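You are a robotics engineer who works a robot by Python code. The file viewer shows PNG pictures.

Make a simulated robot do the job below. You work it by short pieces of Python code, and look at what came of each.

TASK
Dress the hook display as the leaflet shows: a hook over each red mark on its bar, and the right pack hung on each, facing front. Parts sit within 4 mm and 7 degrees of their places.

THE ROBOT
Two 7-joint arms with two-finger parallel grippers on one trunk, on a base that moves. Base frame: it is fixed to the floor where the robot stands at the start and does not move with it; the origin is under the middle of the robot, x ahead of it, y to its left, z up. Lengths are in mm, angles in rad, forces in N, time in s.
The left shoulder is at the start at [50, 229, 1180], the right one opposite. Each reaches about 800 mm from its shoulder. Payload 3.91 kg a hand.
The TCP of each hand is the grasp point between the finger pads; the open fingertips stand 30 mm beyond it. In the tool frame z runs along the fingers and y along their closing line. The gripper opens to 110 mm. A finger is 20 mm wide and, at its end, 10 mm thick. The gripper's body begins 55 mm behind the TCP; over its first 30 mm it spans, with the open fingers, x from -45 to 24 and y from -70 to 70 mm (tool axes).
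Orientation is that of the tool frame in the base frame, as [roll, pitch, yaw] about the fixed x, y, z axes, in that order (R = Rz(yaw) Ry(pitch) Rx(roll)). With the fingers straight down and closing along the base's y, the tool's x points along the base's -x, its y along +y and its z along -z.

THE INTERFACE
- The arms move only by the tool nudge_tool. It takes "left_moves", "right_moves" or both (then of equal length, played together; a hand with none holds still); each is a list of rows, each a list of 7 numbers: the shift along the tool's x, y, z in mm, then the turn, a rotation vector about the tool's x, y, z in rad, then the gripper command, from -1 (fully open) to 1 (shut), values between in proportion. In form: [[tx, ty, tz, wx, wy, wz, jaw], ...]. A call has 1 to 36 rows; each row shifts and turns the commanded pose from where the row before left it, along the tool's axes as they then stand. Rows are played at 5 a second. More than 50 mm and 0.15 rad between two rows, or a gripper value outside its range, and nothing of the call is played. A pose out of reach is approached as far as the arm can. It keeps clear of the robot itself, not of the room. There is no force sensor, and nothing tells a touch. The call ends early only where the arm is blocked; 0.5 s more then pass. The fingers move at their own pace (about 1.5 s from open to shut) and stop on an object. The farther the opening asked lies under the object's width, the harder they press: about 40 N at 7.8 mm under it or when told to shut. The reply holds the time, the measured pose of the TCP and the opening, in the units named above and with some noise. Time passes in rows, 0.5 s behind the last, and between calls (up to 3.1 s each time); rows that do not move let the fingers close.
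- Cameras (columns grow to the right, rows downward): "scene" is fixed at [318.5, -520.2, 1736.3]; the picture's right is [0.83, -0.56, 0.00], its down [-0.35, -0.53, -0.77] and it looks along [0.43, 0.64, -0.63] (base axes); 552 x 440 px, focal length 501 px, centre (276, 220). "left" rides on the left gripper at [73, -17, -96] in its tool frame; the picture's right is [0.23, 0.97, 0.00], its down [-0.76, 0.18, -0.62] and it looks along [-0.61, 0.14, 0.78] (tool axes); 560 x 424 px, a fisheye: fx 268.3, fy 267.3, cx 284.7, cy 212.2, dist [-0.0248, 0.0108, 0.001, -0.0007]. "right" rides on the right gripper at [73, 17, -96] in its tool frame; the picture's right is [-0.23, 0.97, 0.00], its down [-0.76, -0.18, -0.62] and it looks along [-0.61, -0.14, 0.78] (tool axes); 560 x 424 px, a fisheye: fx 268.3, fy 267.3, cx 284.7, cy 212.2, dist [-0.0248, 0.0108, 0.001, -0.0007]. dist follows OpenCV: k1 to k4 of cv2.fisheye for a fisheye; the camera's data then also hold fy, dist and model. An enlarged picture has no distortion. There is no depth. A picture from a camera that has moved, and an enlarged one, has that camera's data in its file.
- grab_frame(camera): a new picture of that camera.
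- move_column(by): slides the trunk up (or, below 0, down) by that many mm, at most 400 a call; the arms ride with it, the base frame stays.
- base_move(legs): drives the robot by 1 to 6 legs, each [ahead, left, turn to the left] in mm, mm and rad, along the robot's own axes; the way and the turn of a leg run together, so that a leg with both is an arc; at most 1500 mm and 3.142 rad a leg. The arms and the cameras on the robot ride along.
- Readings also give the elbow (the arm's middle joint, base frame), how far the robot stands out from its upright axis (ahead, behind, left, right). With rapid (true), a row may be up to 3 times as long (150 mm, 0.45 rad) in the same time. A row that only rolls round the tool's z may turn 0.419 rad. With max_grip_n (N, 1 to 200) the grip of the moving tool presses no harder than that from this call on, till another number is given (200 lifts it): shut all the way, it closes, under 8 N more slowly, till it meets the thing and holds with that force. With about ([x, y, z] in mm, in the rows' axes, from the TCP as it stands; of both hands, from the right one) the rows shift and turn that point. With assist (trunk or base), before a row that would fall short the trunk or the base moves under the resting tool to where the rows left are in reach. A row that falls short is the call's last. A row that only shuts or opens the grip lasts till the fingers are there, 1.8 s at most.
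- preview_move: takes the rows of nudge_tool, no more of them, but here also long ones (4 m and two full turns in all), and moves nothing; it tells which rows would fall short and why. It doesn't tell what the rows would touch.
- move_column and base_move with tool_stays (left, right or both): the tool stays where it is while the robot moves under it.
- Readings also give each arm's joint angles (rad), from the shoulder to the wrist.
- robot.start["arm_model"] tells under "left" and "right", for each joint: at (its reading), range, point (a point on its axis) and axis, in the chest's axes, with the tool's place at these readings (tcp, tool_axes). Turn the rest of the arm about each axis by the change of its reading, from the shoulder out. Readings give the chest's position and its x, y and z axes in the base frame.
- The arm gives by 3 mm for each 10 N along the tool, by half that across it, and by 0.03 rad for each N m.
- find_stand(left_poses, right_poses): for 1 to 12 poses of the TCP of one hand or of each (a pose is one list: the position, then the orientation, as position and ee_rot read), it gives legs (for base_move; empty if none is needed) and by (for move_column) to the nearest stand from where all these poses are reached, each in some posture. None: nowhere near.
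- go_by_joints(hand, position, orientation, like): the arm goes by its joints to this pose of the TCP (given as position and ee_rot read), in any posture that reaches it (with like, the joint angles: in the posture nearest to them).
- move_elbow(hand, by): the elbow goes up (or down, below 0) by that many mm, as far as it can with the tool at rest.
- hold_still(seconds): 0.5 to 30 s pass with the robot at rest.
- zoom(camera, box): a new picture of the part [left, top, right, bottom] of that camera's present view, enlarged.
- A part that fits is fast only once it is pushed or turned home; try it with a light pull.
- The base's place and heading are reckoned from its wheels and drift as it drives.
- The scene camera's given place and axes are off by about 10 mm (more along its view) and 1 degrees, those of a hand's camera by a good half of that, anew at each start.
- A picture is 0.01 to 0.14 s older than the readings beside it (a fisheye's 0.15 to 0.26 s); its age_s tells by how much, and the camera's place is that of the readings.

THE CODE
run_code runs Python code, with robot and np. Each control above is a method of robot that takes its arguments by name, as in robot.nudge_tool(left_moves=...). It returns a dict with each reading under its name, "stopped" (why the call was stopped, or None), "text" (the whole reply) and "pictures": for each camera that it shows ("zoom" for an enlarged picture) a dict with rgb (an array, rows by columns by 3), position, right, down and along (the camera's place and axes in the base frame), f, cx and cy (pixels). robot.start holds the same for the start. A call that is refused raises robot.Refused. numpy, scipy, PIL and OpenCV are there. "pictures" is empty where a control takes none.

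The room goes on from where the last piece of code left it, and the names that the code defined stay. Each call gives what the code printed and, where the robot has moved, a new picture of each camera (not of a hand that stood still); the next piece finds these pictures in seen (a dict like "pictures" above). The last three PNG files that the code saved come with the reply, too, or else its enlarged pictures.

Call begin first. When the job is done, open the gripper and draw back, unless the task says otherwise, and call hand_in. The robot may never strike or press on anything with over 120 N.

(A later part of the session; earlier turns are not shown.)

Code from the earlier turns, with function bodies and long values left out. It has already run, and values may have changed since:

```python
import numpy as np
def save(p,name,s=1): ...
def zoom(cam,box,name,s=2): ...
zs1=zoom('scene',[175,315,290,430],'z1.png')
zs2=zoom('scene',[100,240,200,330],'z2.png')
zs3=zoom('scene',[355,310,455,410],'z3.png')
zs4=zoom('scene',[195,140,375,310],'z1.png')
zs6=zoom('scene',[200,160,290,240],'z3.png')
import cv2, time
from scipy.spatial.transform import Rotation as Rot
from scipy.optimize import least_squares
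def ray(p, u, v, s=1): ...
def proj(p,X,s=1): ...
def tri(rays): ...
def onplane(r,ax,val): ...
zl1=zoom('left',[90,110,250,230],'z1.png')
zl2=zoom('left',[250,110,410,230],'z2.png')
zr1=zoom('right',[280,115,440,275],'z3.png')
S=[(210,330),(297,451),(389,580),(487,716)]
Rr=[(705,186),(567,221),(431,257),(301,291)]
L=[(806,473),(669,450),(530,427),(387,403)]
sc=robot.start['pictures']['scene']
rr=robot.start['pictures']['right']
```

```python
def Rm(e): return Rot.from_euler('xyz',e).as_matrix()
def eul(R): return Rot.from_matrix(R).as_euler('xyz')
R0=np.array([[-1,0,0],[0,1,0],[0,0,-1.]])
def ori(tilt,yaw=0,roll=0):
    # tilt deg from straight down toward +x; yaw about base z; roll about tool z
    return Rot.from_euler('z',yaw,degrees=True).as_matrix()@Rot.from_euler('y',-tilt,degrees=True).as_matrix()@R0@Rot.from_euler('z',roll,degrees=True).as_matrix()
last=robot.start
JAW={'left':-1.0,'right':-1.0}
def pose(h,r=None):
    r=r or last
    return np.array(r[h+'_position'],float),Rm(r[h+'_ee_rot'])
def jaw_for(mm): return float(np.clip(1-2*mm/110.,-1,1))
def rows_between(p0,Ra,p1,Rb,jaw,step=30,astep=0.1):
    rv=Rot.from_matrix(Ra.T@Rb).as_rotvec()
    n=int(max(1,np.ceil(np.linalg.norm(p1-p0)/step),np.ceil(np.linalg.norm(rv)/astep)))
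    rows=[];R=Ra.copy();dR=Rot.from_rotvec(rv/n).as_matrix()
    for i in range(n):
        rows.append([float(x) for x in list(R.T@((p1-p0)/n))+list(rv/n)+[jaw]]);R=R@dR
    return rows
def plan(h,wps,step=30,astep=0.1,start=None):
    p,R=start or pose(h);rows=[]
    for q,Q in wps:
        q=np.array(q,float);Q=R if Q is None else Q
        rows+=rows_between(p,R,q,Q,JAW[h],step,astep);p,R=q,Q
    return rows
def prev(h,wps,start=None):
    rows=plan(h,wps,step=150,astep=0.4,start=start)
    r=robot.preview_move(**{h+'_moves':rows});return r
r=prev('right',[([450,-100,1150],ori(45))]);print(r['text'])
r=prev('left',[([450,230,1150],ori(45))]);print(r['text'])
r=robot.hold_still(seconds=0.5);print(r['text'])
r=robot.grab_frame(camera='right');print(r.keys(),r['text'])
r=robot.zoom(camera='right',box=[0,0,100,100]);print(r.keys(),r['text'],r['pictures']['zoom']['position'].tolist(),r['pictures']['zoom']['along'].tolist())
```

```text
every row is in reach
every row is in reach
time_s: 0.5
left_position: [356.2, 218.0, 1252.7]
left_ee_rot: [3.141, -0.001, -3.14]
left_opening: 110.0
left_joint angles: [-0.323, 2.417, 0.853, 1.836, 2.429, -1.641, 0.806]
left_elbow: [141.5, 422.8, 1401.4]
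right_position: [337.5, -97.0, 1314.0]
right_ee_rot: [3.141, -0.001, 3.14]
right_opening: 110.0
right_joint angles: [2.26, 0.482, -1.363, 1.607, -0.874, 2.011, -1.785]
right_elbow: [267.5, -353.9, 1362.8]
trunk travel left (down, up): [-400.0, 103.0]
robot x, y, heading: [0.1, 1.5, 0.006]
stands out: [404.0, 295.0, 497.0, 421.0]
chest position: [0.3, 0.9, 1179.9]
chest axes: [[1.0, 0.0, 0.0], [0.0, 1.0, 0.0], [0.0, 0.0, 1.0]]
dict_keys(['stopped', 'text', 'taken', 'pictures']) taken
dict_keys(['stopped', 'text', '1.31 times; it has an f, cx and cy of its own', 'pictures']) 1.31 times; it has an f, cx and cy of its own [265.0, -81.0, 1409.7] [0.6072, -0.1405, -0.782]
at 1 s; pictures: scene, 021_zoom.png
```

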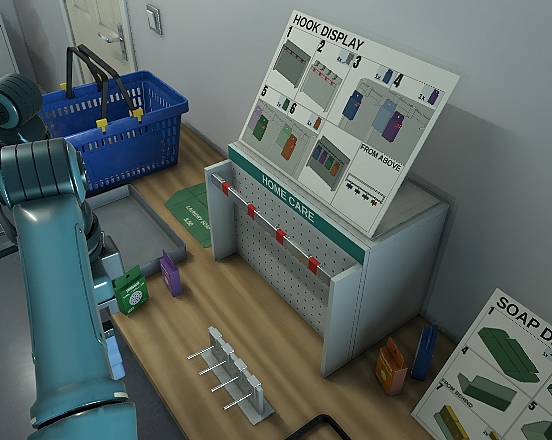

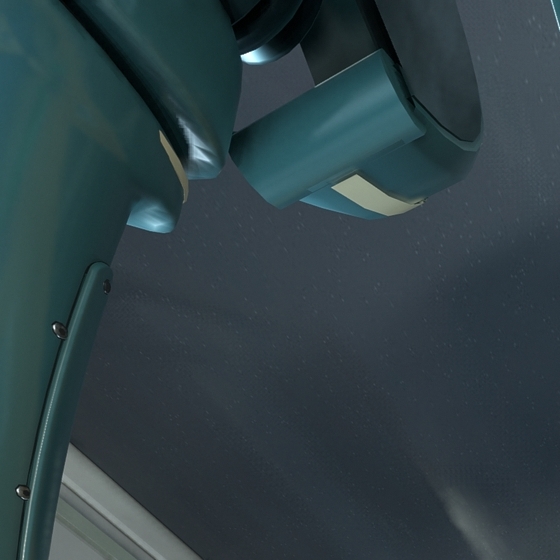

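```python
def rep(r,h):
    p,R=pose(h,r)
    print(h,'t',r['time_s'],'pos',p,'z',R[:,2],'y',R[:,1],'open',r[h+'_opening'],'stopped',r['stopped'],'\n  q',r[h+'_joint angles'],'elbow',r[h+'_elbow'],'chest',r['chest position'])
def play(h,rows,quiet=False,**kw):
    global last
    for i in range(0,len(rows),36):
        r=robot.nudge_tool(**{h+'_moves':rows[i:i+36]},**kw);last=r
        if r['stopped']: 
            print('STOP',r['text']);break
    if not quiet: rep(r,h)
    return r
def go(h,wps,step=30,astep=0.1,quiet=False,check=True,**kw):
    if check:
        t=prev(h,wps)['text']
        if not t.startswith('every row is in reach'):
            print('PREVIEW',t);raise RuntimeError('not in reach')
    r=play(h,plan(h,wps,step,astep),quiet,**kw)
    p,R=pose(h);q=np.array(wps[-1][0]);Q=wps[-1][1]
    if not quiet: print('  err',p-q, None if Q is None else Rot.from_matrix(R@Q.T).as_rotvec())
    if r['stopped']: raise RuntimeError('stopped')
    return r
r=go('right',[([450,-100,1150],ori(45))]);print(r['text'])
r=go('left',[([450,230,1150],ori(45))])
```

```text
right t 2.6 pos [ 451.  -101.6 1147.6] z [ 0.708 -0.    -0.706] y [0.003 1.    0.003] open 110.0 stopped None 
  q [2.126, 0.635, -1.768, 2.199, -1.925, 1.415, -1.527] elbow [271.3, -393.4, 1314.3] chest [0.3, 0.9, 1179.7]
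  err [ 1.  -1.6 -2.4] [ 0.003 -0.002 -0.003]
time_s: 2.6
left_position: [356.1, 217.9, 1252.8]
left_ee_rot: [3.141, 0.001, -3.14]
left_opening: 110.0
left_joint angles: [-0.321, 2.417, 0.853, 1.834, 2.429, -1.641, 0.805]
left_elbow: [141.5, 422.8, 1401.4]
right_position: [451.0, -101.6, 1147.6]
right_ee_rot: [3.138, 0.787, 3.136]
right_opening: 110.0
right_joint angles: [2.126, 0.635, -1.768, 2.199, -1.925, 1.415, -1.527]
right_elbow: [271.3, -393.4, 1314.3]
right joints allow a turn about the tool's z of: [4.887, -1.571]
trunk travel left (down, up): [-400.0, 103.0]
robot x, y, heading: [0.1, 1.5, 0.006]
stands out: [480.0, 295.0, 497.0, 460.0]
chest position: [0.3, 0.9, 1179.7]
chest axes: [[1.0, 0.0, 0.0], [0.0, 1.0, 0.0], [0.0, 0.0, 1.0]]
left t 4.6 pos [ 449.8  229.8 1149.1] z [ 0.704  0.002 -0.71 ] y [-0.003  1.    -0.001] open 110.0 stopped None 
  q [-0.424, 2.229, 0.681, 2.3, 1.326, -0.986, 1.363] elbow [146.0, 466.1, 1350.7] chest [0.3, 0.9, 1179.9]
  err [-0.2 -0.2 -0.9] [-0.001  0.004  0.003]
at 5 s; pictures: scene, right, left
```

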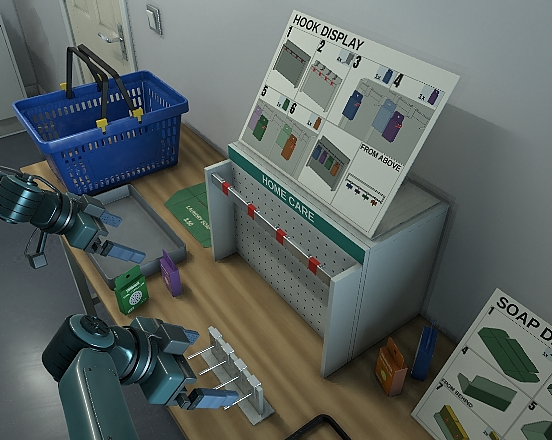

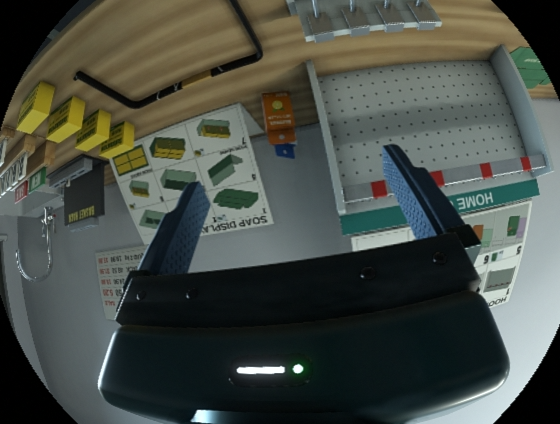

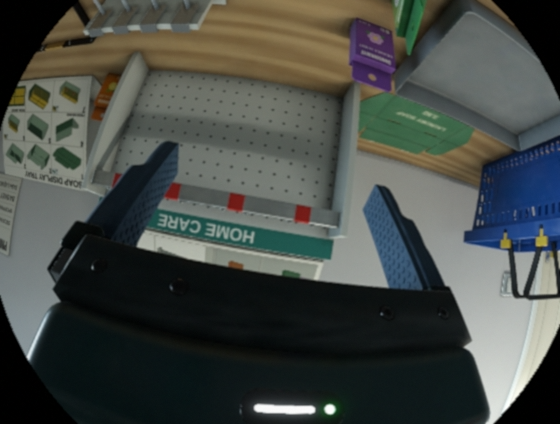

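```python
def zp(cam,X,half,name=None,s=2,flip=False):
    g=robot.grab_frame(camera=cam)['pictures'][cam] if cam!='scene' else sc
    u,v=proj(g,X);W,H=(552,440) if cam=='scene' else (560,424)
    box=[max(0,u-half),max(0,v-half),min(W,u+half),min(H,v+half)]
    p=robot.zoom(camera=cam,box=[int(round(b)) for b in box])['pictures']['zoom']
    p=dict(p)
    if cam!='scene': p['tcp'],p['Rt']=pose(cam);p['hand']=cam
    if name: save(p,name,s)
    return p
a=zp('right',[790,120,950],100,'z1.png')
b=zp('left',[790,130,950],105,'z2.png')
c=zp('scene',[815,130,950],70,'z3.png')
for p in (a,b):
    print(p['Rt'].T@(p['position']-p['tcp']),p['Rt'].T@np.array([p['right'],p['down'],p['along']]).T,p['f'])
for h in ('right','left'):
    p=robot.start['pictures'][h];t,R=pose(h,robot.start)
    print(R.T@(p['position']-t),R.T@np.array([p['right'],p['down'],p['along']]).T)
```

```text
[ 73.38   17.175 -97.352] [[-0.228 -0.76  -0.608]
 [ 0.974 -0.178 -0.142]
 [-0.    -0.625  0.781]] 263.6
[ 72.455 -17.51  -93.898] [[ 0.227 -0.761 -0.607]
 [ 0.974  0.178  0.142]
 [ 0.    -0.623  0.782]] 460.2
[ 72.621  16.041 -95.718] [[-0.226 -0.761 -0.608]
 [ 0.974 -0.178 -0.14 ]
 [-0.002 -0.624  0.781]]
[ 73.921 -17.327 -93.336] [[ 0.229 -0.76  -0.609]
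 [ 0.974  0.179  0.142]
 [ 0.001 -0.625  0.78 ]]
at 5 s; pictures: z1.png, z2.png, z3.png
```

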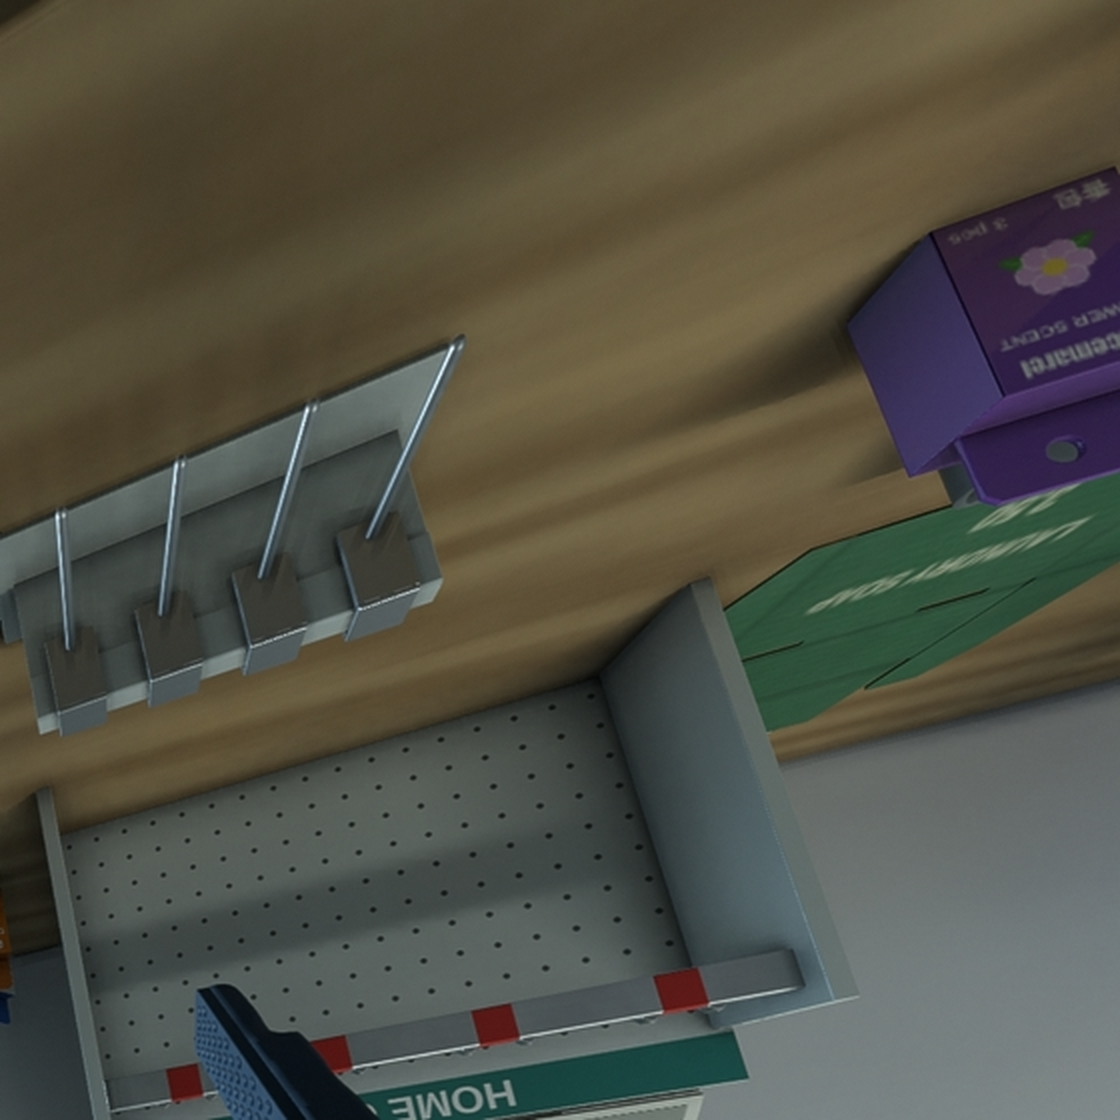

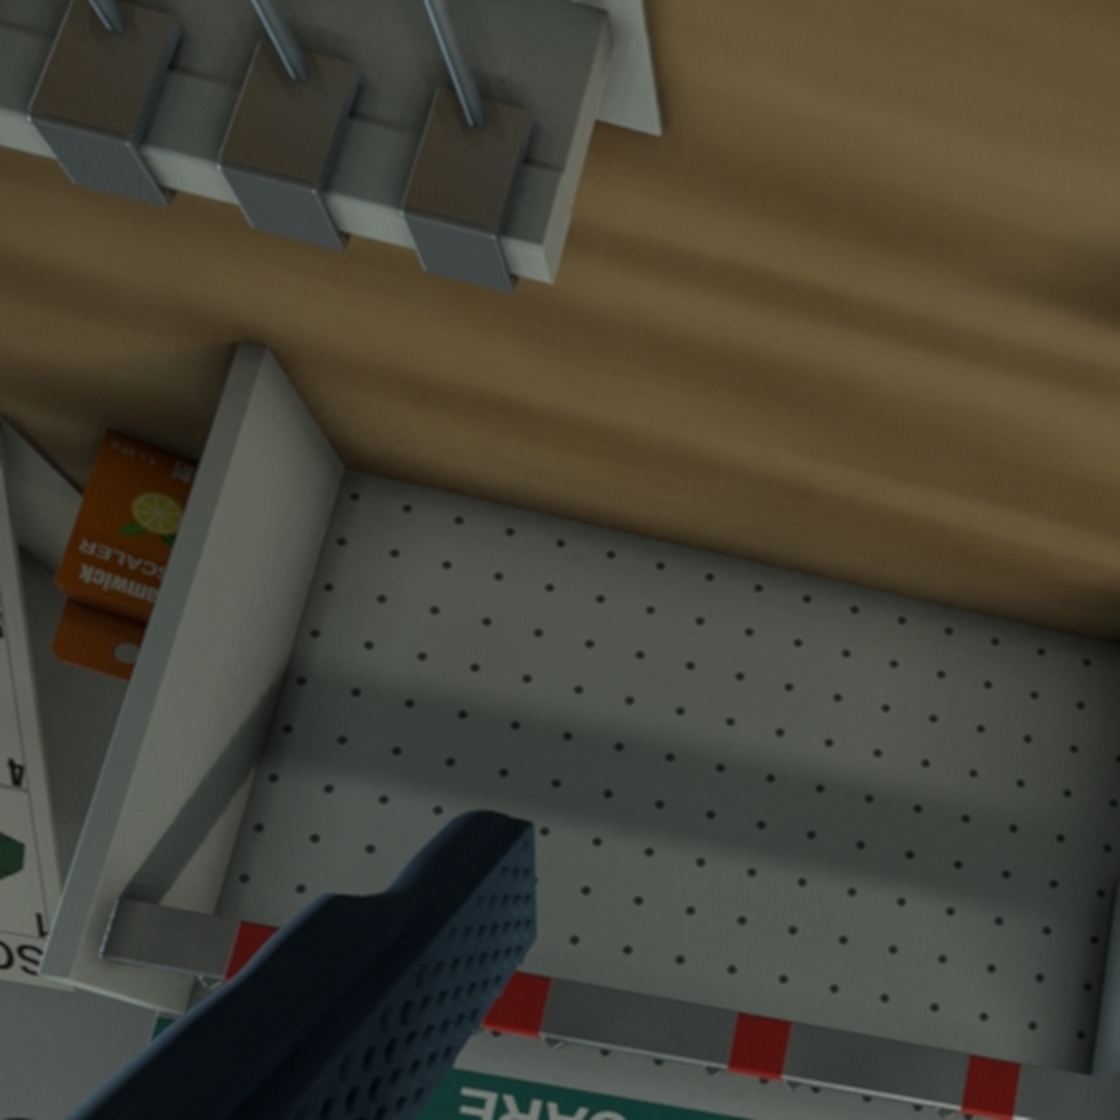

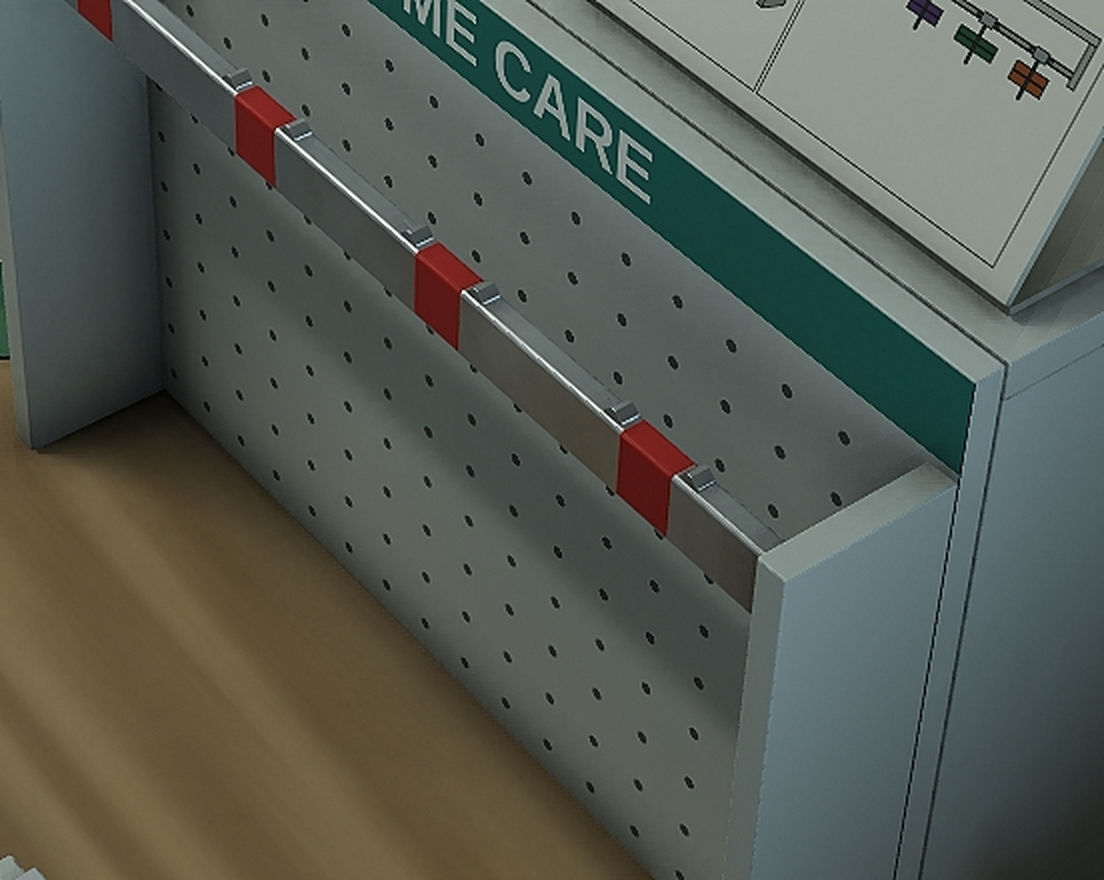

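```python
from scipy import ndimage as ndi
def blobs(p,k=11,thr=0.22):
    g=cv2.cvtColor(np.asarray(p['rgb']).astype(np.uint8),cv2.COLOR_RGB2GRAY).astype(np.float32)
    g=cv2.GaussianBlur(g,(0,0),0.7)
    cl=cv2.morphologyEx(g,cv2.MORPH_CLOSE,cv2.getStructuringElement(cv2.MORPH_ELLIPSE,(k,k)))
    bh=(cl-g)/(cl+5)
    lab,n=ndi.label(bh>thr);out=[]
    for i,sl in enumerate(ndi.find_objects(lab)):
        m=lab[sl]==i+1;h,w=m.shape
        if m.sum()<2 or h>k or w>k or m.sum()<0.4*h*w: continue
        y0,y1,x0,x1=sl[0].start-1,sl[0].stop+1,sl[1].start-1,sl[1].stop+1
        if y0<1 or x0<1 or y1>=g.shape[0] or x1>=g.shape[1]: continue
        wgt=np.clip(bh[y0:y1,x0:x1]-thr*0.5,0,None);yy,xx=np.mgrid[y0:y1,x0:x1]
        out.append([(wgt*xx).sum()/wgt.sum(),(wgt*yy).sum()/wgt.sum()])
    return np.array(out)
IJ=np.array([(i,j) for i in range(17) for j in range(11)],float)
def index(p,seed_ij,seed_uv,k=11):
    B=blobs(p,k)
    H,_=cv2.findHomography(np.array(seed_ij,float),np.array(seed_uv,float))
    for tol in (4,2,1.0):
        P=cv2.perspectiveTransform(IJ[None],H)[0]
        D=np.linalg.norm(P[:,None]-B[None],axis=2);j=D.argmin(1);ok=D.min(1)<tol
        H,_=cv2.findHomography(IJ[ok],B[j[ok]])
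    res=np.linalg.norm(cv2.perspectiveTransform(IJ[ok][None],H)[0]-B[j[ok]],axis=1)
    p['ij']=IJ[ok];p['uv']=B[j[ok]]
    return ok.sum(),res.mean()
h2=lambda l:(np.array(l)+.5)/2-.5
print(index(a,[(0,0),(16,0),(16,8),(0,8)],h2([(68,845),(594,695),(669,942),(107,1055)])))
print(index(b,[(0,0),(15,0),(15,8),(0,8)],h2([(354,497),(1087,662),(1033,1025),(244,877)])))
print(index(c,[(16,0),(3,0),(3,5),(16,5)],h2([(174,372),(680,876),(704,632),(161,137)])))
a['cam']='right';b['cam']='left';c['cam']='scene'
def board_pnp(p,pitch=25.):
    obj=np.c_[np.zeros(len(p['ij'])),p['ij']*pitch]
    K=np.array([[p['f'],0,p['cx']],[0,p['f'],p['cy']],[0,0,1.]])
    ok,rv,tv=cv2.solvePnP(obj,p['uv'],K,None)
    C=np.array([p['right'],p['down'],p['along']]).T
    e=cv2.projectPoints(obj,rv,tv,K,None)[0][:,0]-p['uv']
    return p['position']+C@tv[:,0],Rot.from_matrix(C@cv2.Rodrigues(rv)[0]).as_rotvec(),np.sqrt((e**2).mean())
for p in (a,b,c): print(board_pnp(p))
views=[a,b,c]
```

```text
(np.int64(154), np.float64(0.13341840035238145))
(np.int64(149), np.float64(0.11013077852546377))
(np.int64(127), np.float64(0.11664455002629369))
(array([795.044, -36.479, 861.833]), array([0.013, 0.005, 0.067]), np.float64(0.14094453905548807))
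(array([795.577, -49.941, 869.963]), array([ 0.003, -0.023,  0.053]), np.float64(0.12580827160275002))
(array([792.501, -63.23 , 845.399]), array([-0.002,  0.013,  0.046]), np.float64(0.15651361479239403))
at 5 s; pictures: none, as the robot has not moved
```

```python
CAL={k:np.zeros(6) for k in ('left','right','scene')}  # offset in camera axes: t, rotvec
def Cm(p):
    C=np.array([p['right'],p['down'],p['along']]).T;U,_,V=np.linalg.svd(C);return U@V
def fix(p,cam=None,cal=None):
    cam=cam or p['cam'];x=(cal or CAL)[cam];C=Cm(p);q=dict(p)
    q['position']=np.array(p['position'])+C@x[:3];C2=C@Rot.from_rotvec(x[3:]).as_matrix()
    q['right'],q['down'],q['along']=C2.T
    return q
BOARD={}
for p in (a,b,c):
    o,rv,_=board_pnp(p);BOARD[p['cam']]=np.r_[o,rv,25,25]
def bpts(B,ij): return B[:3]+np.c_[np.zeros(len(ij)),ij[:,0]*B[6],ij[:,1]*B[7]]@Rot.from_rotvec(B[3:6]).as_matrix().T
def projN(p,X):
    c=(X-p['position'])@np.array([p['right'],p['down'],p['along']]).T
    return np.c_[p['f']*c[:,0]/c[:,2]+p['cx'],p['f']*c[:,1]/c[:,2]+p['cy']]
def calview(h,half=85,B=None,name=None):
    B=BOARD[h] if B is None else B
    p=zp(h,bpts(B,np.array([[8,4.]]))[0],half,name);p['cam']=h
    P=projN(fix(p),bpts(B,IJ));Bl=blobs(p,13)
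    # best common shift within 0.45 pitch
    pitch=np.median(np.linalg.norm(P[11:]-P[:-11],axis=1))
    D=(Bl[None]-P[:,None]).reshape(-1,2);D=D[np.linalg.norm(D,axis=1)<0.5*pitch]
    cnt=(np.linalg.norm(D[:,None]-D[None],axis=2)<2).sum(1);sh=D[cnt.argmax()]
    ok=np.linalg.norm((P+sh)[:,None]-Bl[None],axis=2).min(1)<2.5
    n,res=index(p,IJ[ok],(P+sh)[ok],13)
    print('  view',h,'n',n,'res %.2f'%res,'shift',sh,'pitch %.1f'%pitch)
    return p
for P,Q in [([500,-40,1080],ori(55,15)),([540,20,1060],ori(45,0,30)),([520,-40,1080],ori(70,10,80))]:
    go('right',[(P,Q)]);last=robot.hold_still(seconds=0.5)
    views.append(calview('right',name='z1.png'))
```

```text
right t 5.9 pos [ 499.1  -39.6 1080.9] z [ 0.789  0.218 -0.574] y [-0.267  0.964 -0.   ] open 110.0 stopped None 
  q [1.906, 0.531, -1.887, 2.117, -2.402, 1.159, -1.529] elbow [314.5, -370.4, 1263.9] chest [0.2, 0.9, 1179.9]
  err [-0.9  0.4  0.9] [-0.001  0.001  0.008]
  view right n 134 res 0.04 shift [4.836 0.319] pitch 34.4
right t 8.4 pos [ 541.    19.7 1059.9] z [ 0.707 -0.003 -0.707] y [0.357 0.865 0.354] open 110.0 stopped None 
  q [1.74, 0.204, -1.717, 1.686, -2.21, 1.407, -1.031] elbow [353.5, -271.1, 1230.0] chest [0.3, 1.0, 1179.9]
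  err [ 1.  -0.3 -0.1] [ 0.     0.    -0.004]
  view right n 123 res 0.03 shift [-2.807  5.409] pitch 31.2
right t 11.3 pos [ 520.8  -40.  1079.9] z [ 0.925  0.166 -0.342] y [0.302 0.228 0.926] open 110.0 stopped None 
  q [1.578, 0.529, -1.709, 2.105, -2.873, 1.372, -0.117] elbow [328.5, -367.5, 1181.1] chest [-0.6, 0.5, 1182.9]
  err [ 0.8  0.  -0.1] [0.003 0.001 0.002]
  view right n 51 res 0.06 shift [13.734 17.476] pitch 89.7
at 12 s; pictures: scene, right, z1.png
```

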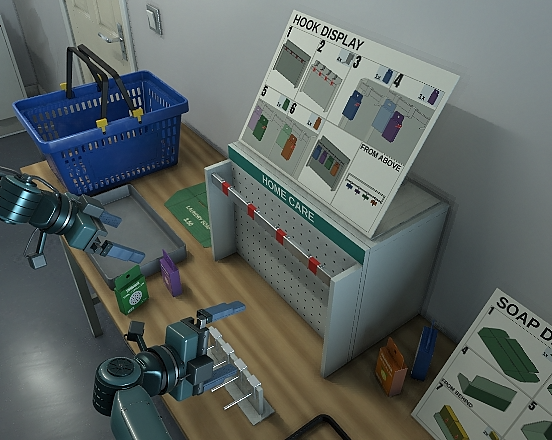

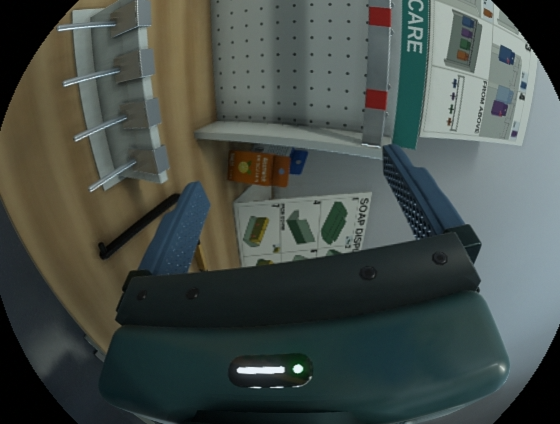

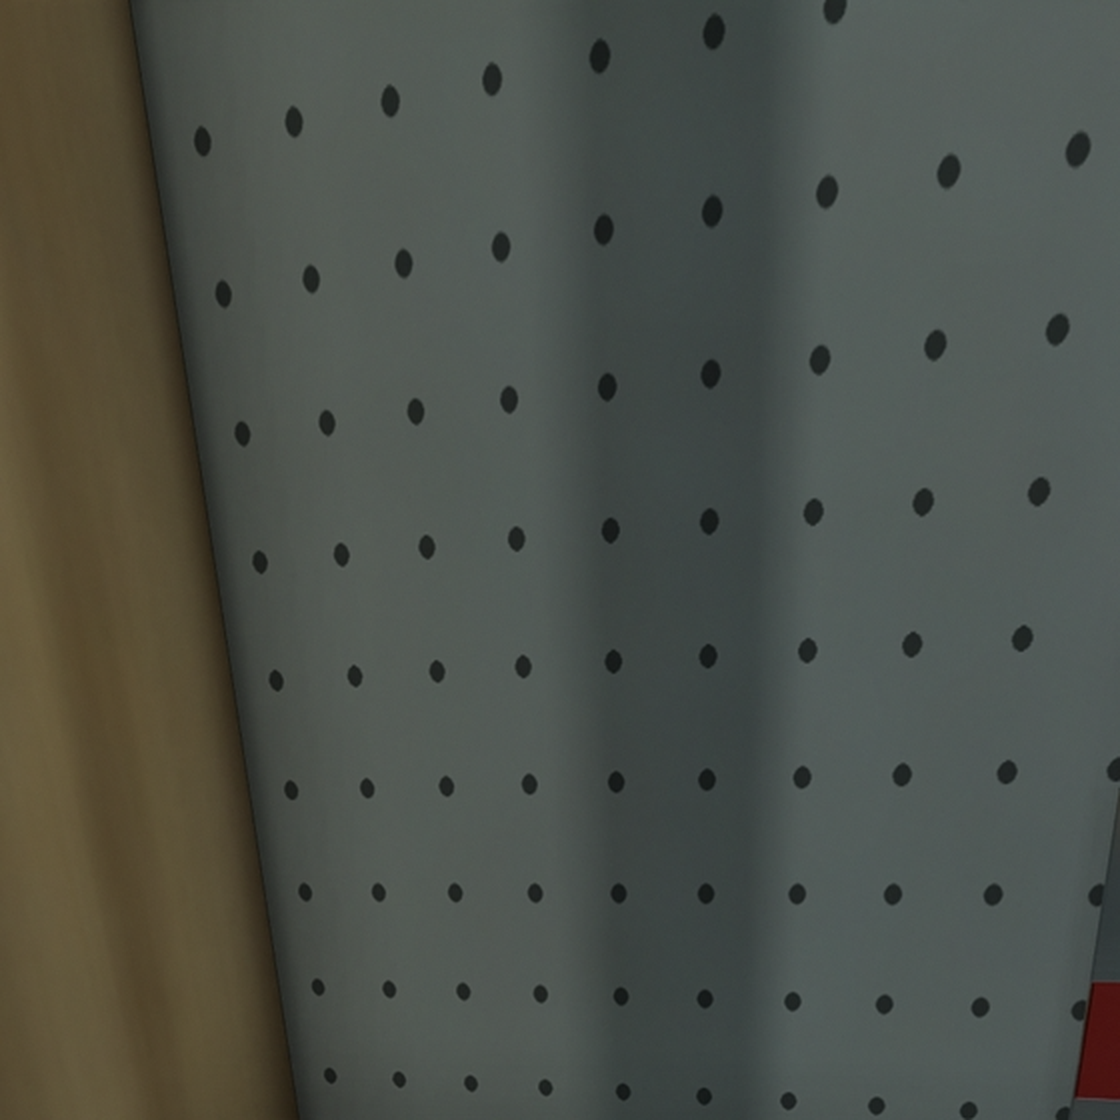

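```python
def fit(views,cams,B0):
    def un(x): return x[:8],{k:x[8+6*i:14+6*i] for i,k in enumerate(cams)}
    def res(x,split=False):
        B,cal=un(x);out=[]
        for p in views:
            if p['cam'] not in cams: continue
            e=(projN(fix(p,cal=cal),bpts(B,p['ij']))-p['uv'])*400/p['f']
            out.append(e.ravel()/np.sqrt(len(e))*10)
        if split: return [round(float(np.linalg.norm(o)/10),2) for o in out]
        pri=np.concatenate([np.r_[cal[k][:3]/10,cal[k][3:]/0.02] for k in cams])
        return np.concatenate(out+[pri])
    s=least_squares(res,np.r_[B0,np.concatenate([CAL[k] for k in cams])],x_scale=np.r_[[1,1,1,.003,.003,.003,.1,.1],[1,1,1,.003,.003,.003]*len(cams)])
    B,cal=un(s.x);print('board',B,'\n',cal,'\n rms',res(s.x,True));return B,cal
B,cal=fit(views,['right'],BOARD['right']);CAL.update(cal);BOARD['right']=B
for P,Q in [([520,20,1100],ori(90,10,170)),([570,60,1090],ori(90,0,180)),([500,-60,1130],ori(100,25,200))]:
    go('right',[(P,Q)]);last=robot.hold_still(seconds=0.5)
    views.append(calview('right',name='z1.png'))
B,cal=fit(views,['right'],BOARD['right']);CAL.update(cal);BOARD['right']=B
```

```text
board [786.93  -44.132 864.517   0.002  -0.005   0.06   25.111  25.142] 
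 {'right': array([ -3.705,  -0.249, -14.28 ,  -0.011,  -0.008,  -0.008])} 
 rms [0.54, 0.41, 0.42, 0.31]
right t 15.3 pos [ 519.6   20.9 1101.3] z [ 0.985  0.17  -0.003] y [ 0.168 -0.971  0.17 ] open 110.0 stopped None 
  q [2.152, -0.059, -2.393, 1.997, -2.854, 1.475, 2.339] elbow [313.5, -198.4, 1337.5] chest [-0.6, -0.0, 1178.6]
  err [-0.4  0.9  1.3] [ 0.003  0.004 -0.003]
  view right n 120 res 0.04 shift [ 2.211 -0.481] pitch 42.7
right t 16.9 pos [ 569.6   60.5 1087.8] z [1.    0.003 0.005] y [ 0.003 -1.     0.001] open 110.0 stopped None 
  q [1.984, -0.183, -2.314, 1.628, -2.723, 1.473, 2.342] elbow [332.2, -157.3, 1289.1] chest [-0.6, -0.2, 1178.6]
  err [-0.4  0.5 -2.2] [-0.001 -0.005  0.003]
  view right n 85 res 0.03 shift [-0.356 -1.18 ] pitch 51.1
PREVIEW right hand would fall short: row 1, 2 (row 1: joint 3, 5 at its end (1 is at the shoulder); short by 11.0 mm and 0.052 rad; another posture of the arm reaches the last pose; with assist the robot looks for a place from which the rows are in reach)
Traceback (most recent call last):
  File "code12", line 16, in <module>
    go('right',[(P,Q)]);last=robot.hold_still(seconds=0.5)
    ~~^^^^^^^^^^^^^^^^^
  File "code8", line 16, in go
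    print('PREVIEW',t);raise RuntimeError('not in reach')
                       ^^^^^^^^^^^^^^^^^^^^^^^^^^^^^^^^^^
RuntimeError: not in reach
at 17 s; pictures: scene, right, z1.png
```

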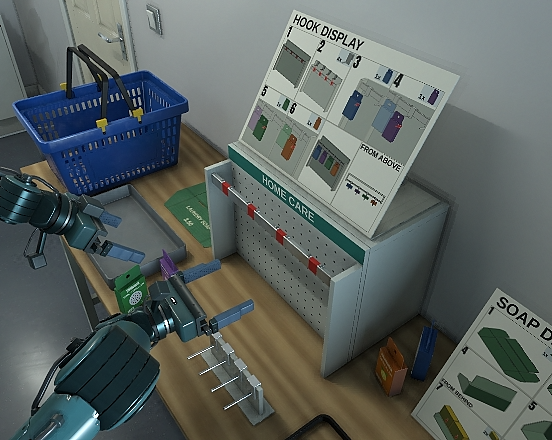

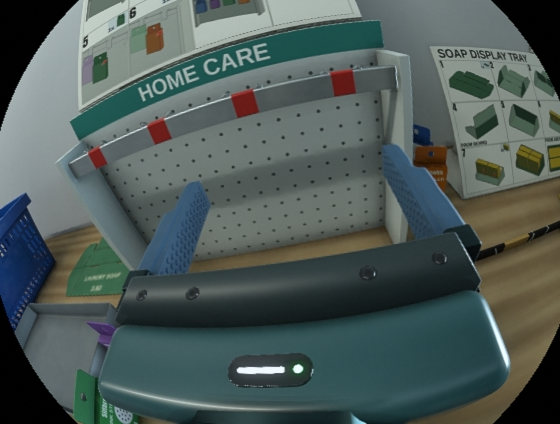

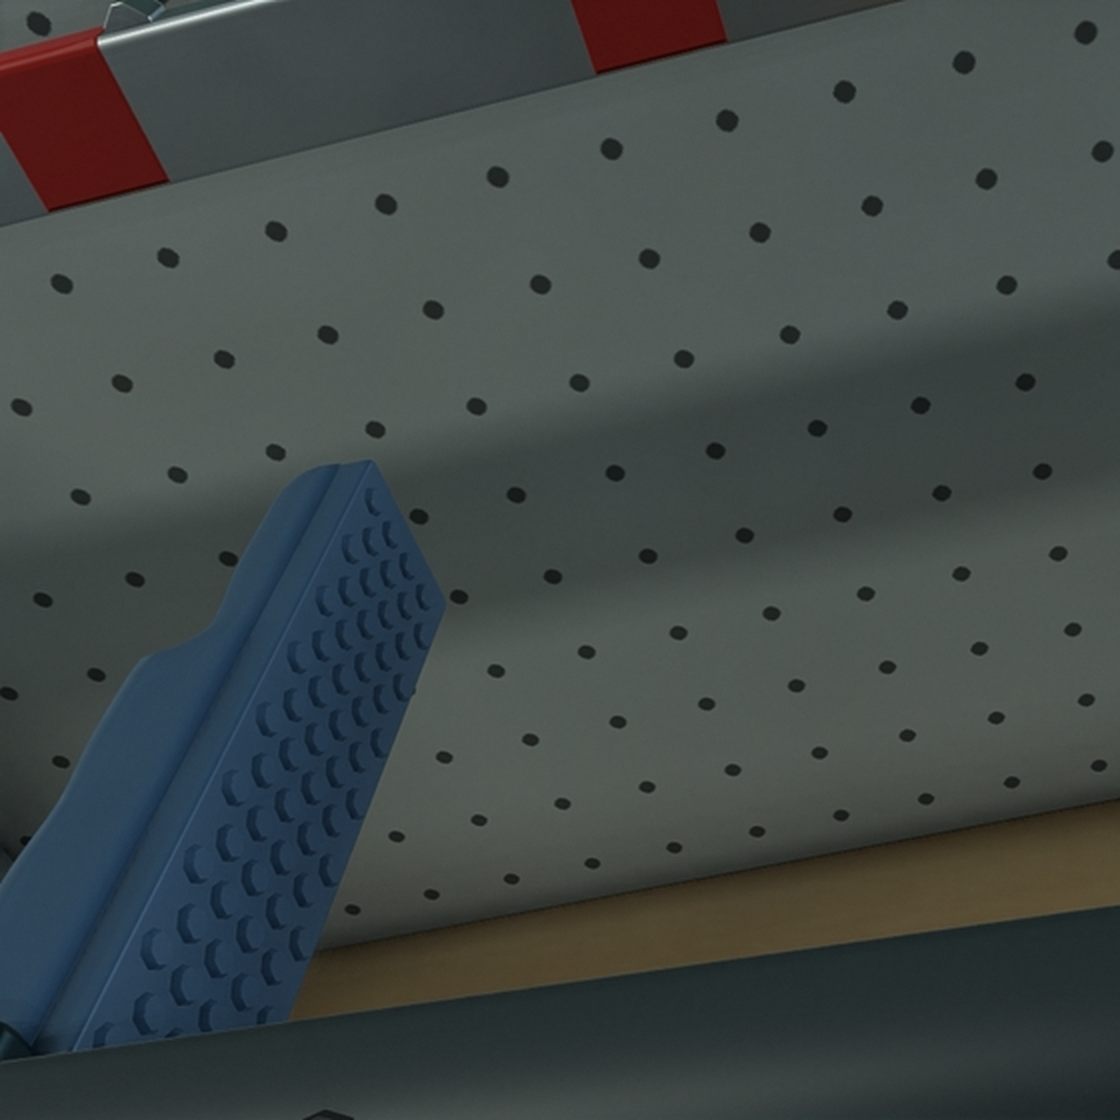

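```python
B,cal=fit(views,['right'],BOARD['right']);CAL.update(cal);BOARD['right']=B
_zp=zp
def zp(cam,X,half,name=None,s=2):
    g=dict(robot.grab_frame(camera=cam)['pictures'][cam] if cam!='scene' else sc);g['cam']=cam
    u,v=proj(fix(g),X);W,H=(552,440) if cam=='scene' else (560,424)
    u=np.clip(u,half,W-half);v=np.clip(v,half,H-half)
    p=dict(robot.zoom(camera=cam,box=[int(round(b)) for b in (u-half,v-half,u+half,v+half)])['pictures']['zoom']);p['cam']=cam
    if cam!='scene': p['tcp'],p['Rt']=pose(cam)
    if name: save(p,name,s)
    return p
barA1=zp('right',[720,50,1085],75,'z2.png')
barA2=zp('right',[720,230,1085],60,'z3.png')
for P,Q in [([580,100,1130],ori(75,10,165)),([560,-20,1100],ori(80,20,185))]:
    go('right',[(P,Q)]);last=robot.hold_still(seconds=0.5)
    views.append(calview('right'))
B,cal=fit(views,['right'],BOARD['right']);CAL.update(cal);BOARD['right']=B
```

```text
board [788.028 -44.17  863.753   0.003  -0.003   0.058  25.149  25.195] 
 {'right': array([ -2.63 ,  -0.116, -14.115,  -0.011,  -0.011,  -0.008])} 
 rms [0.63, 0.49, 0.49, 0.27, 0.47, 0.35]
right t 18.8 pos [ 578.2   99.4 1132. ] z [ 0.95   0.172 -0.262] y [ 0.239 -0.939  0.249] open 110.0 stopped None 
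  q [2.159, -0.133, -2.217, 1.58, -2.459, 1.033, 1.855] elbow [310.2, -169.4, 1336.9] chest [-0.5, -0.2, 1178.6]
  err [-1.8 -0.6  2. ] [0.    0.003 0.005]
  view right n 88 res 0.02 shift [-0.161  2.602] pitch 52.1
PREVIEW right hand would fall short: row 1 (row 1: joint 3, 5 at its end (1 is at the shoulder); short by 31.0 mm and 0.087 rad; another posture of the arm reaches the last pose; with assist the robot looks for a place from which the rows are in reach)
Traceback (most recent call last):
  File "code13", line 14, in <module>
    go('right',[(P,Q)]);last=robot.hold_still(seconds=0.5)
    ~~^^^^^^^^^^^^^^^^^
  File "code8", line 16, in go
    print('PREVIEW',t);raise RuntimeError('not in reach')
                       ^^^^^^^^^^^^^^^^^^^^^^^^^^^^^^^^^^
RuntimeError: not in reach
at 19 s; pictures: scene, right, z2.png, z3.png
```

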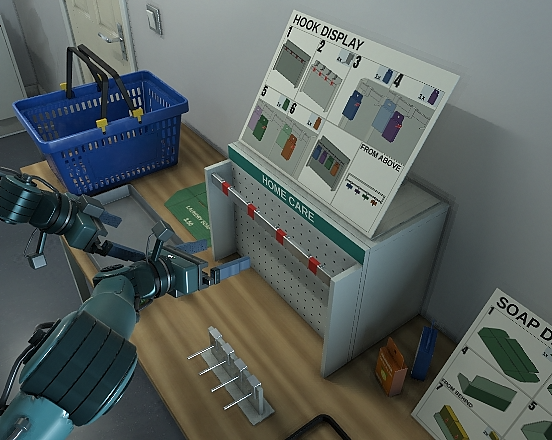

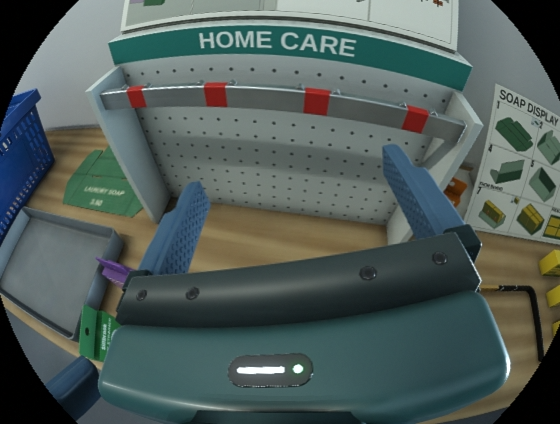

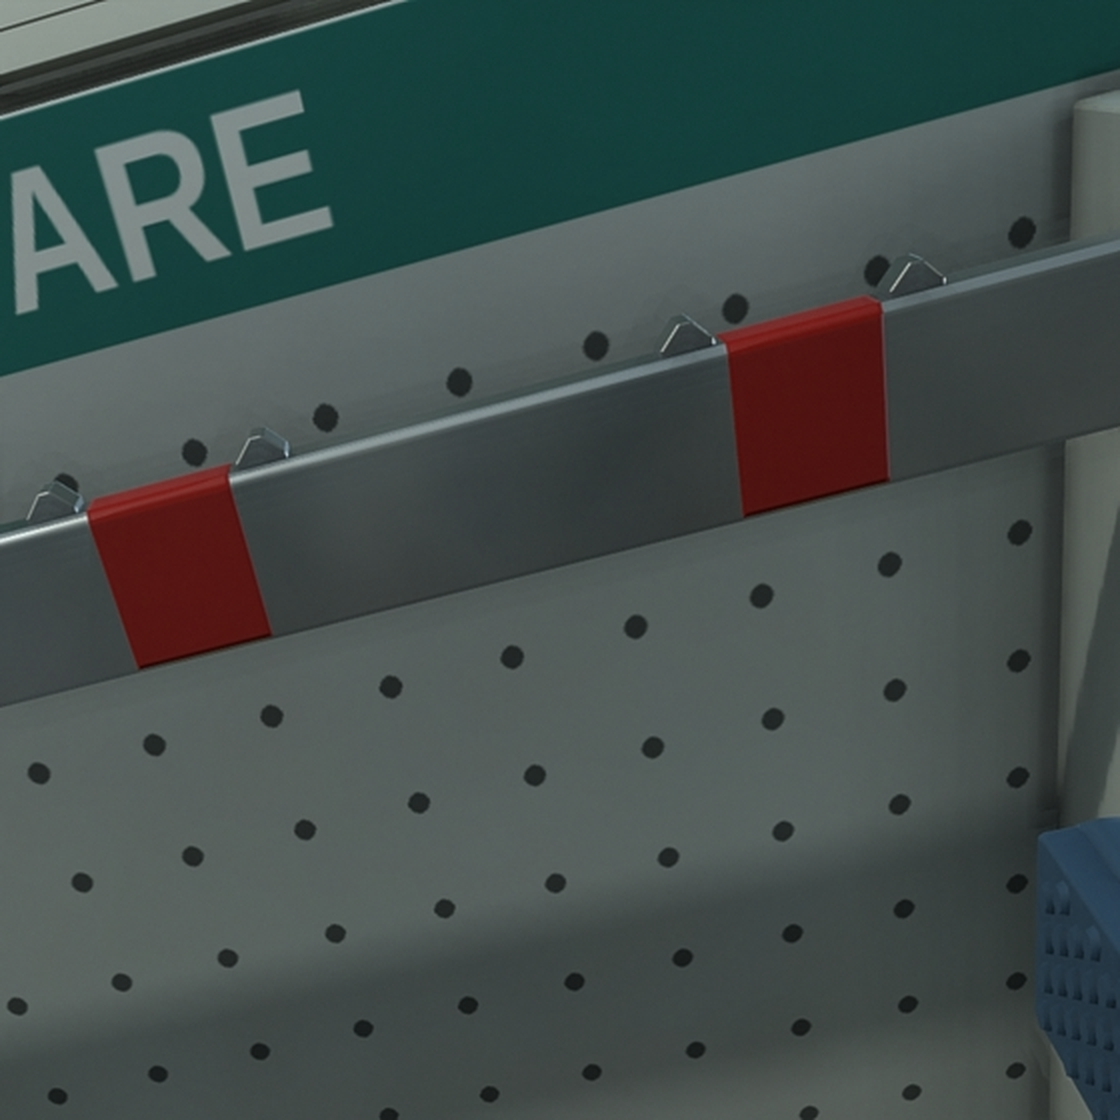

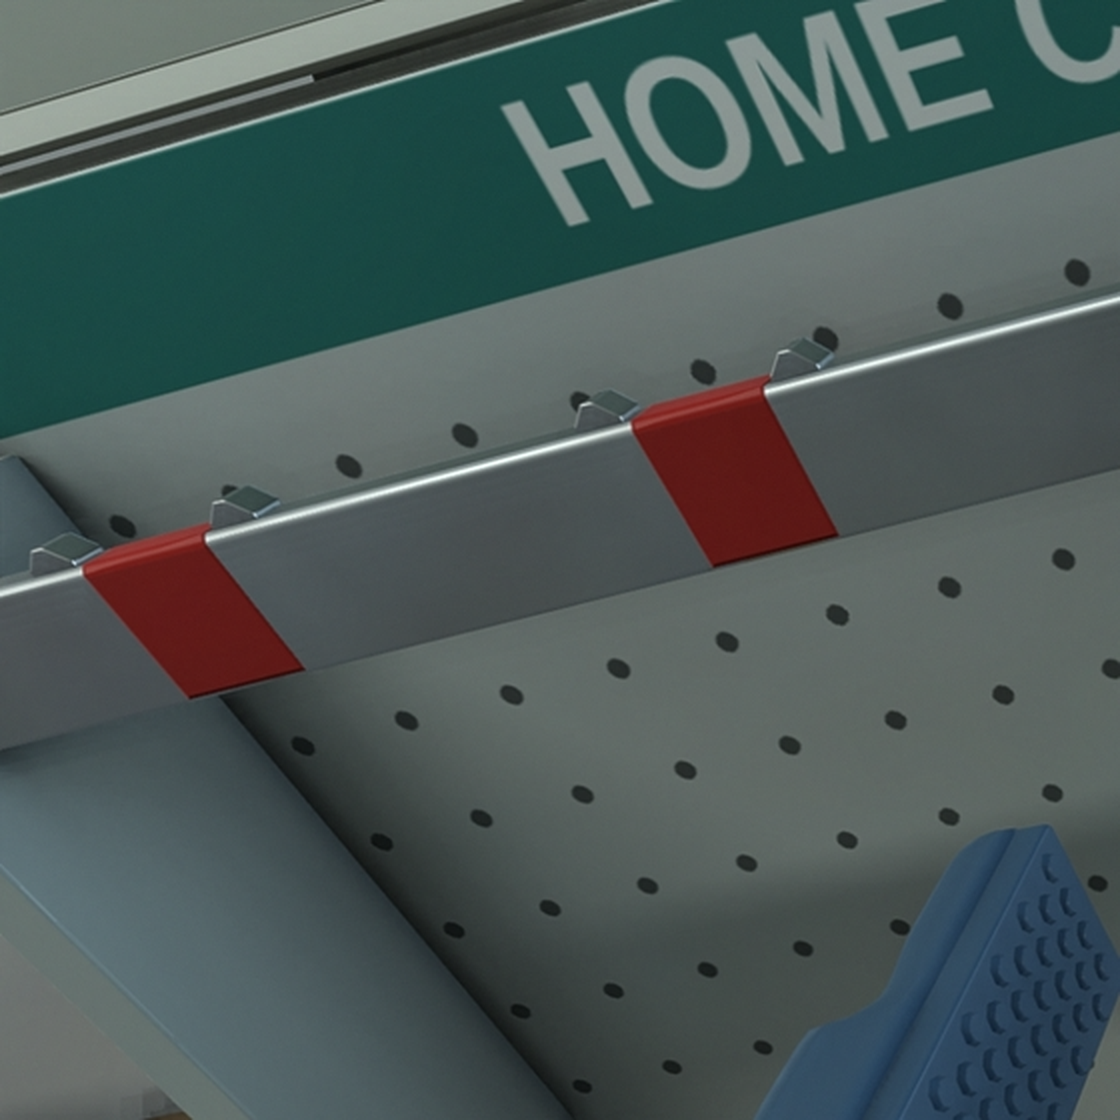

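```python
barB1=zp('right',[720,50,1085],75,'z2.png')
barB2=zp('right',[720,240,1085],65,'z3.png')
B,cal=fit(views,['right'],BOARD['right']);CAL.update(cal);BOARD['right']=B
def pnp_corr(p,B,extra=False):
    q=fix(p);X=bpts(B,p['ij'])
    def res(x):
        r=fix(q,cam='x',cal={'x':x[:6]})
        if extra: r['f']=q['f']*(1+x[6])
        return (projN(r,X)-p['uv']).ravel()
    s=least_squares(res,np.zeros(7 if extra else 6),x_scale=[1,1,1,.003,.003,.003,.003][:7 if extra else 6])
    return s.x,np.sqrt((s.fun**2).mean())
np.set_printoptions(precision=4)
for p in views:
    if p['cam']=='right':
        print(round(p['f']),*pnp_corr(p,B));print('    ',*pnp_corr(p,B,True))
        print('      mount',p['Rt'].T@(p['position']-p['tcp']))
```

```text
board [786.838 -44.175 864.41    0.002  -0.003   0.058  25.099  25.141] 
 {'right': array([ -2.63 ,  -0.012, -14.247,  -0.011,  -0.01 ,  -0.009])} 
 rms [0.73, 0.31, 0.54, 0.24, 0.67, 0.39, 0.63]
264 [ 1.1546  0.2154  0.988   0.0005  0.0003 -0.0005] 0.1354952123409328
     [  4.687    2.0713 -11.8679   0.0046  -0.0063  -0.0015   0.0285] 0.13366529302493393
      mount [ 73.3803  17.1746 -97.3516]
597 [ 0.5729 -0.2492 -0.9539 -0.0018 -0.0013 -0.0021] 0.07447808825962539
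     [ -1.3972  -1.5482 -31.5111  -0.0044   0.0032  -0.0022   0.0726] 0.07304598882545281
      mount [ 72.3185  18.4853 -96.4717]
282 [-0.3195 -0.3757 -0.2235  0.0004 -0.001   0.0018] 0.05299027970799558
     [-1.7093 -0.6127  1.5018 -0.0002  0.0023  0.003  -0.0053] 0.0304875730825824
      mount [ 72.9848  18.1284 -96.5419]
641 [-0.6137  1.2734  0.6947  0.0033  0.0013  0.0012] 0.11342905194142451
     [-1.7845  1.3878  1.9599  0.0029  0.004   0.0023 -0.0054] 0.09629343587479941
      mount [ 74.1741  17.8349 -96.3293]
741 [-1.5721  1.8418 -1.1078  0.003   0.0025  0.0009] 0.08816487190032309
     [-1.0633  1.8301 -2.7783  0.003   0.0013  0.0007  0.0048] 0.043472718313221845
      mount [ 71.4209  18.2289 -96.3912]
768 [-0.6778  2.0155 -0.7011  0.0042  0.0025  0.0016] 0.07612320358080488
     [-0.4229  1.8346 -2.3363  0.0037  0.0017  0.0015  0.0049] 0.039156637823658295
      mount [ 73.4925  17.8014 -95.2167]
769 [-0.0909  0.8501 -1.0767  0.0028  0.0011 -0.0008] 0.048504894522000366
     [-0.0632  0.9998 -2.0963  0.0032  0.0011 -0.0008  0.0027] 0.026779515310266656
      mount [ 72.2873  16.1231 -94.254 ]
at 19 s; pictures: z2.png, z3.png
```

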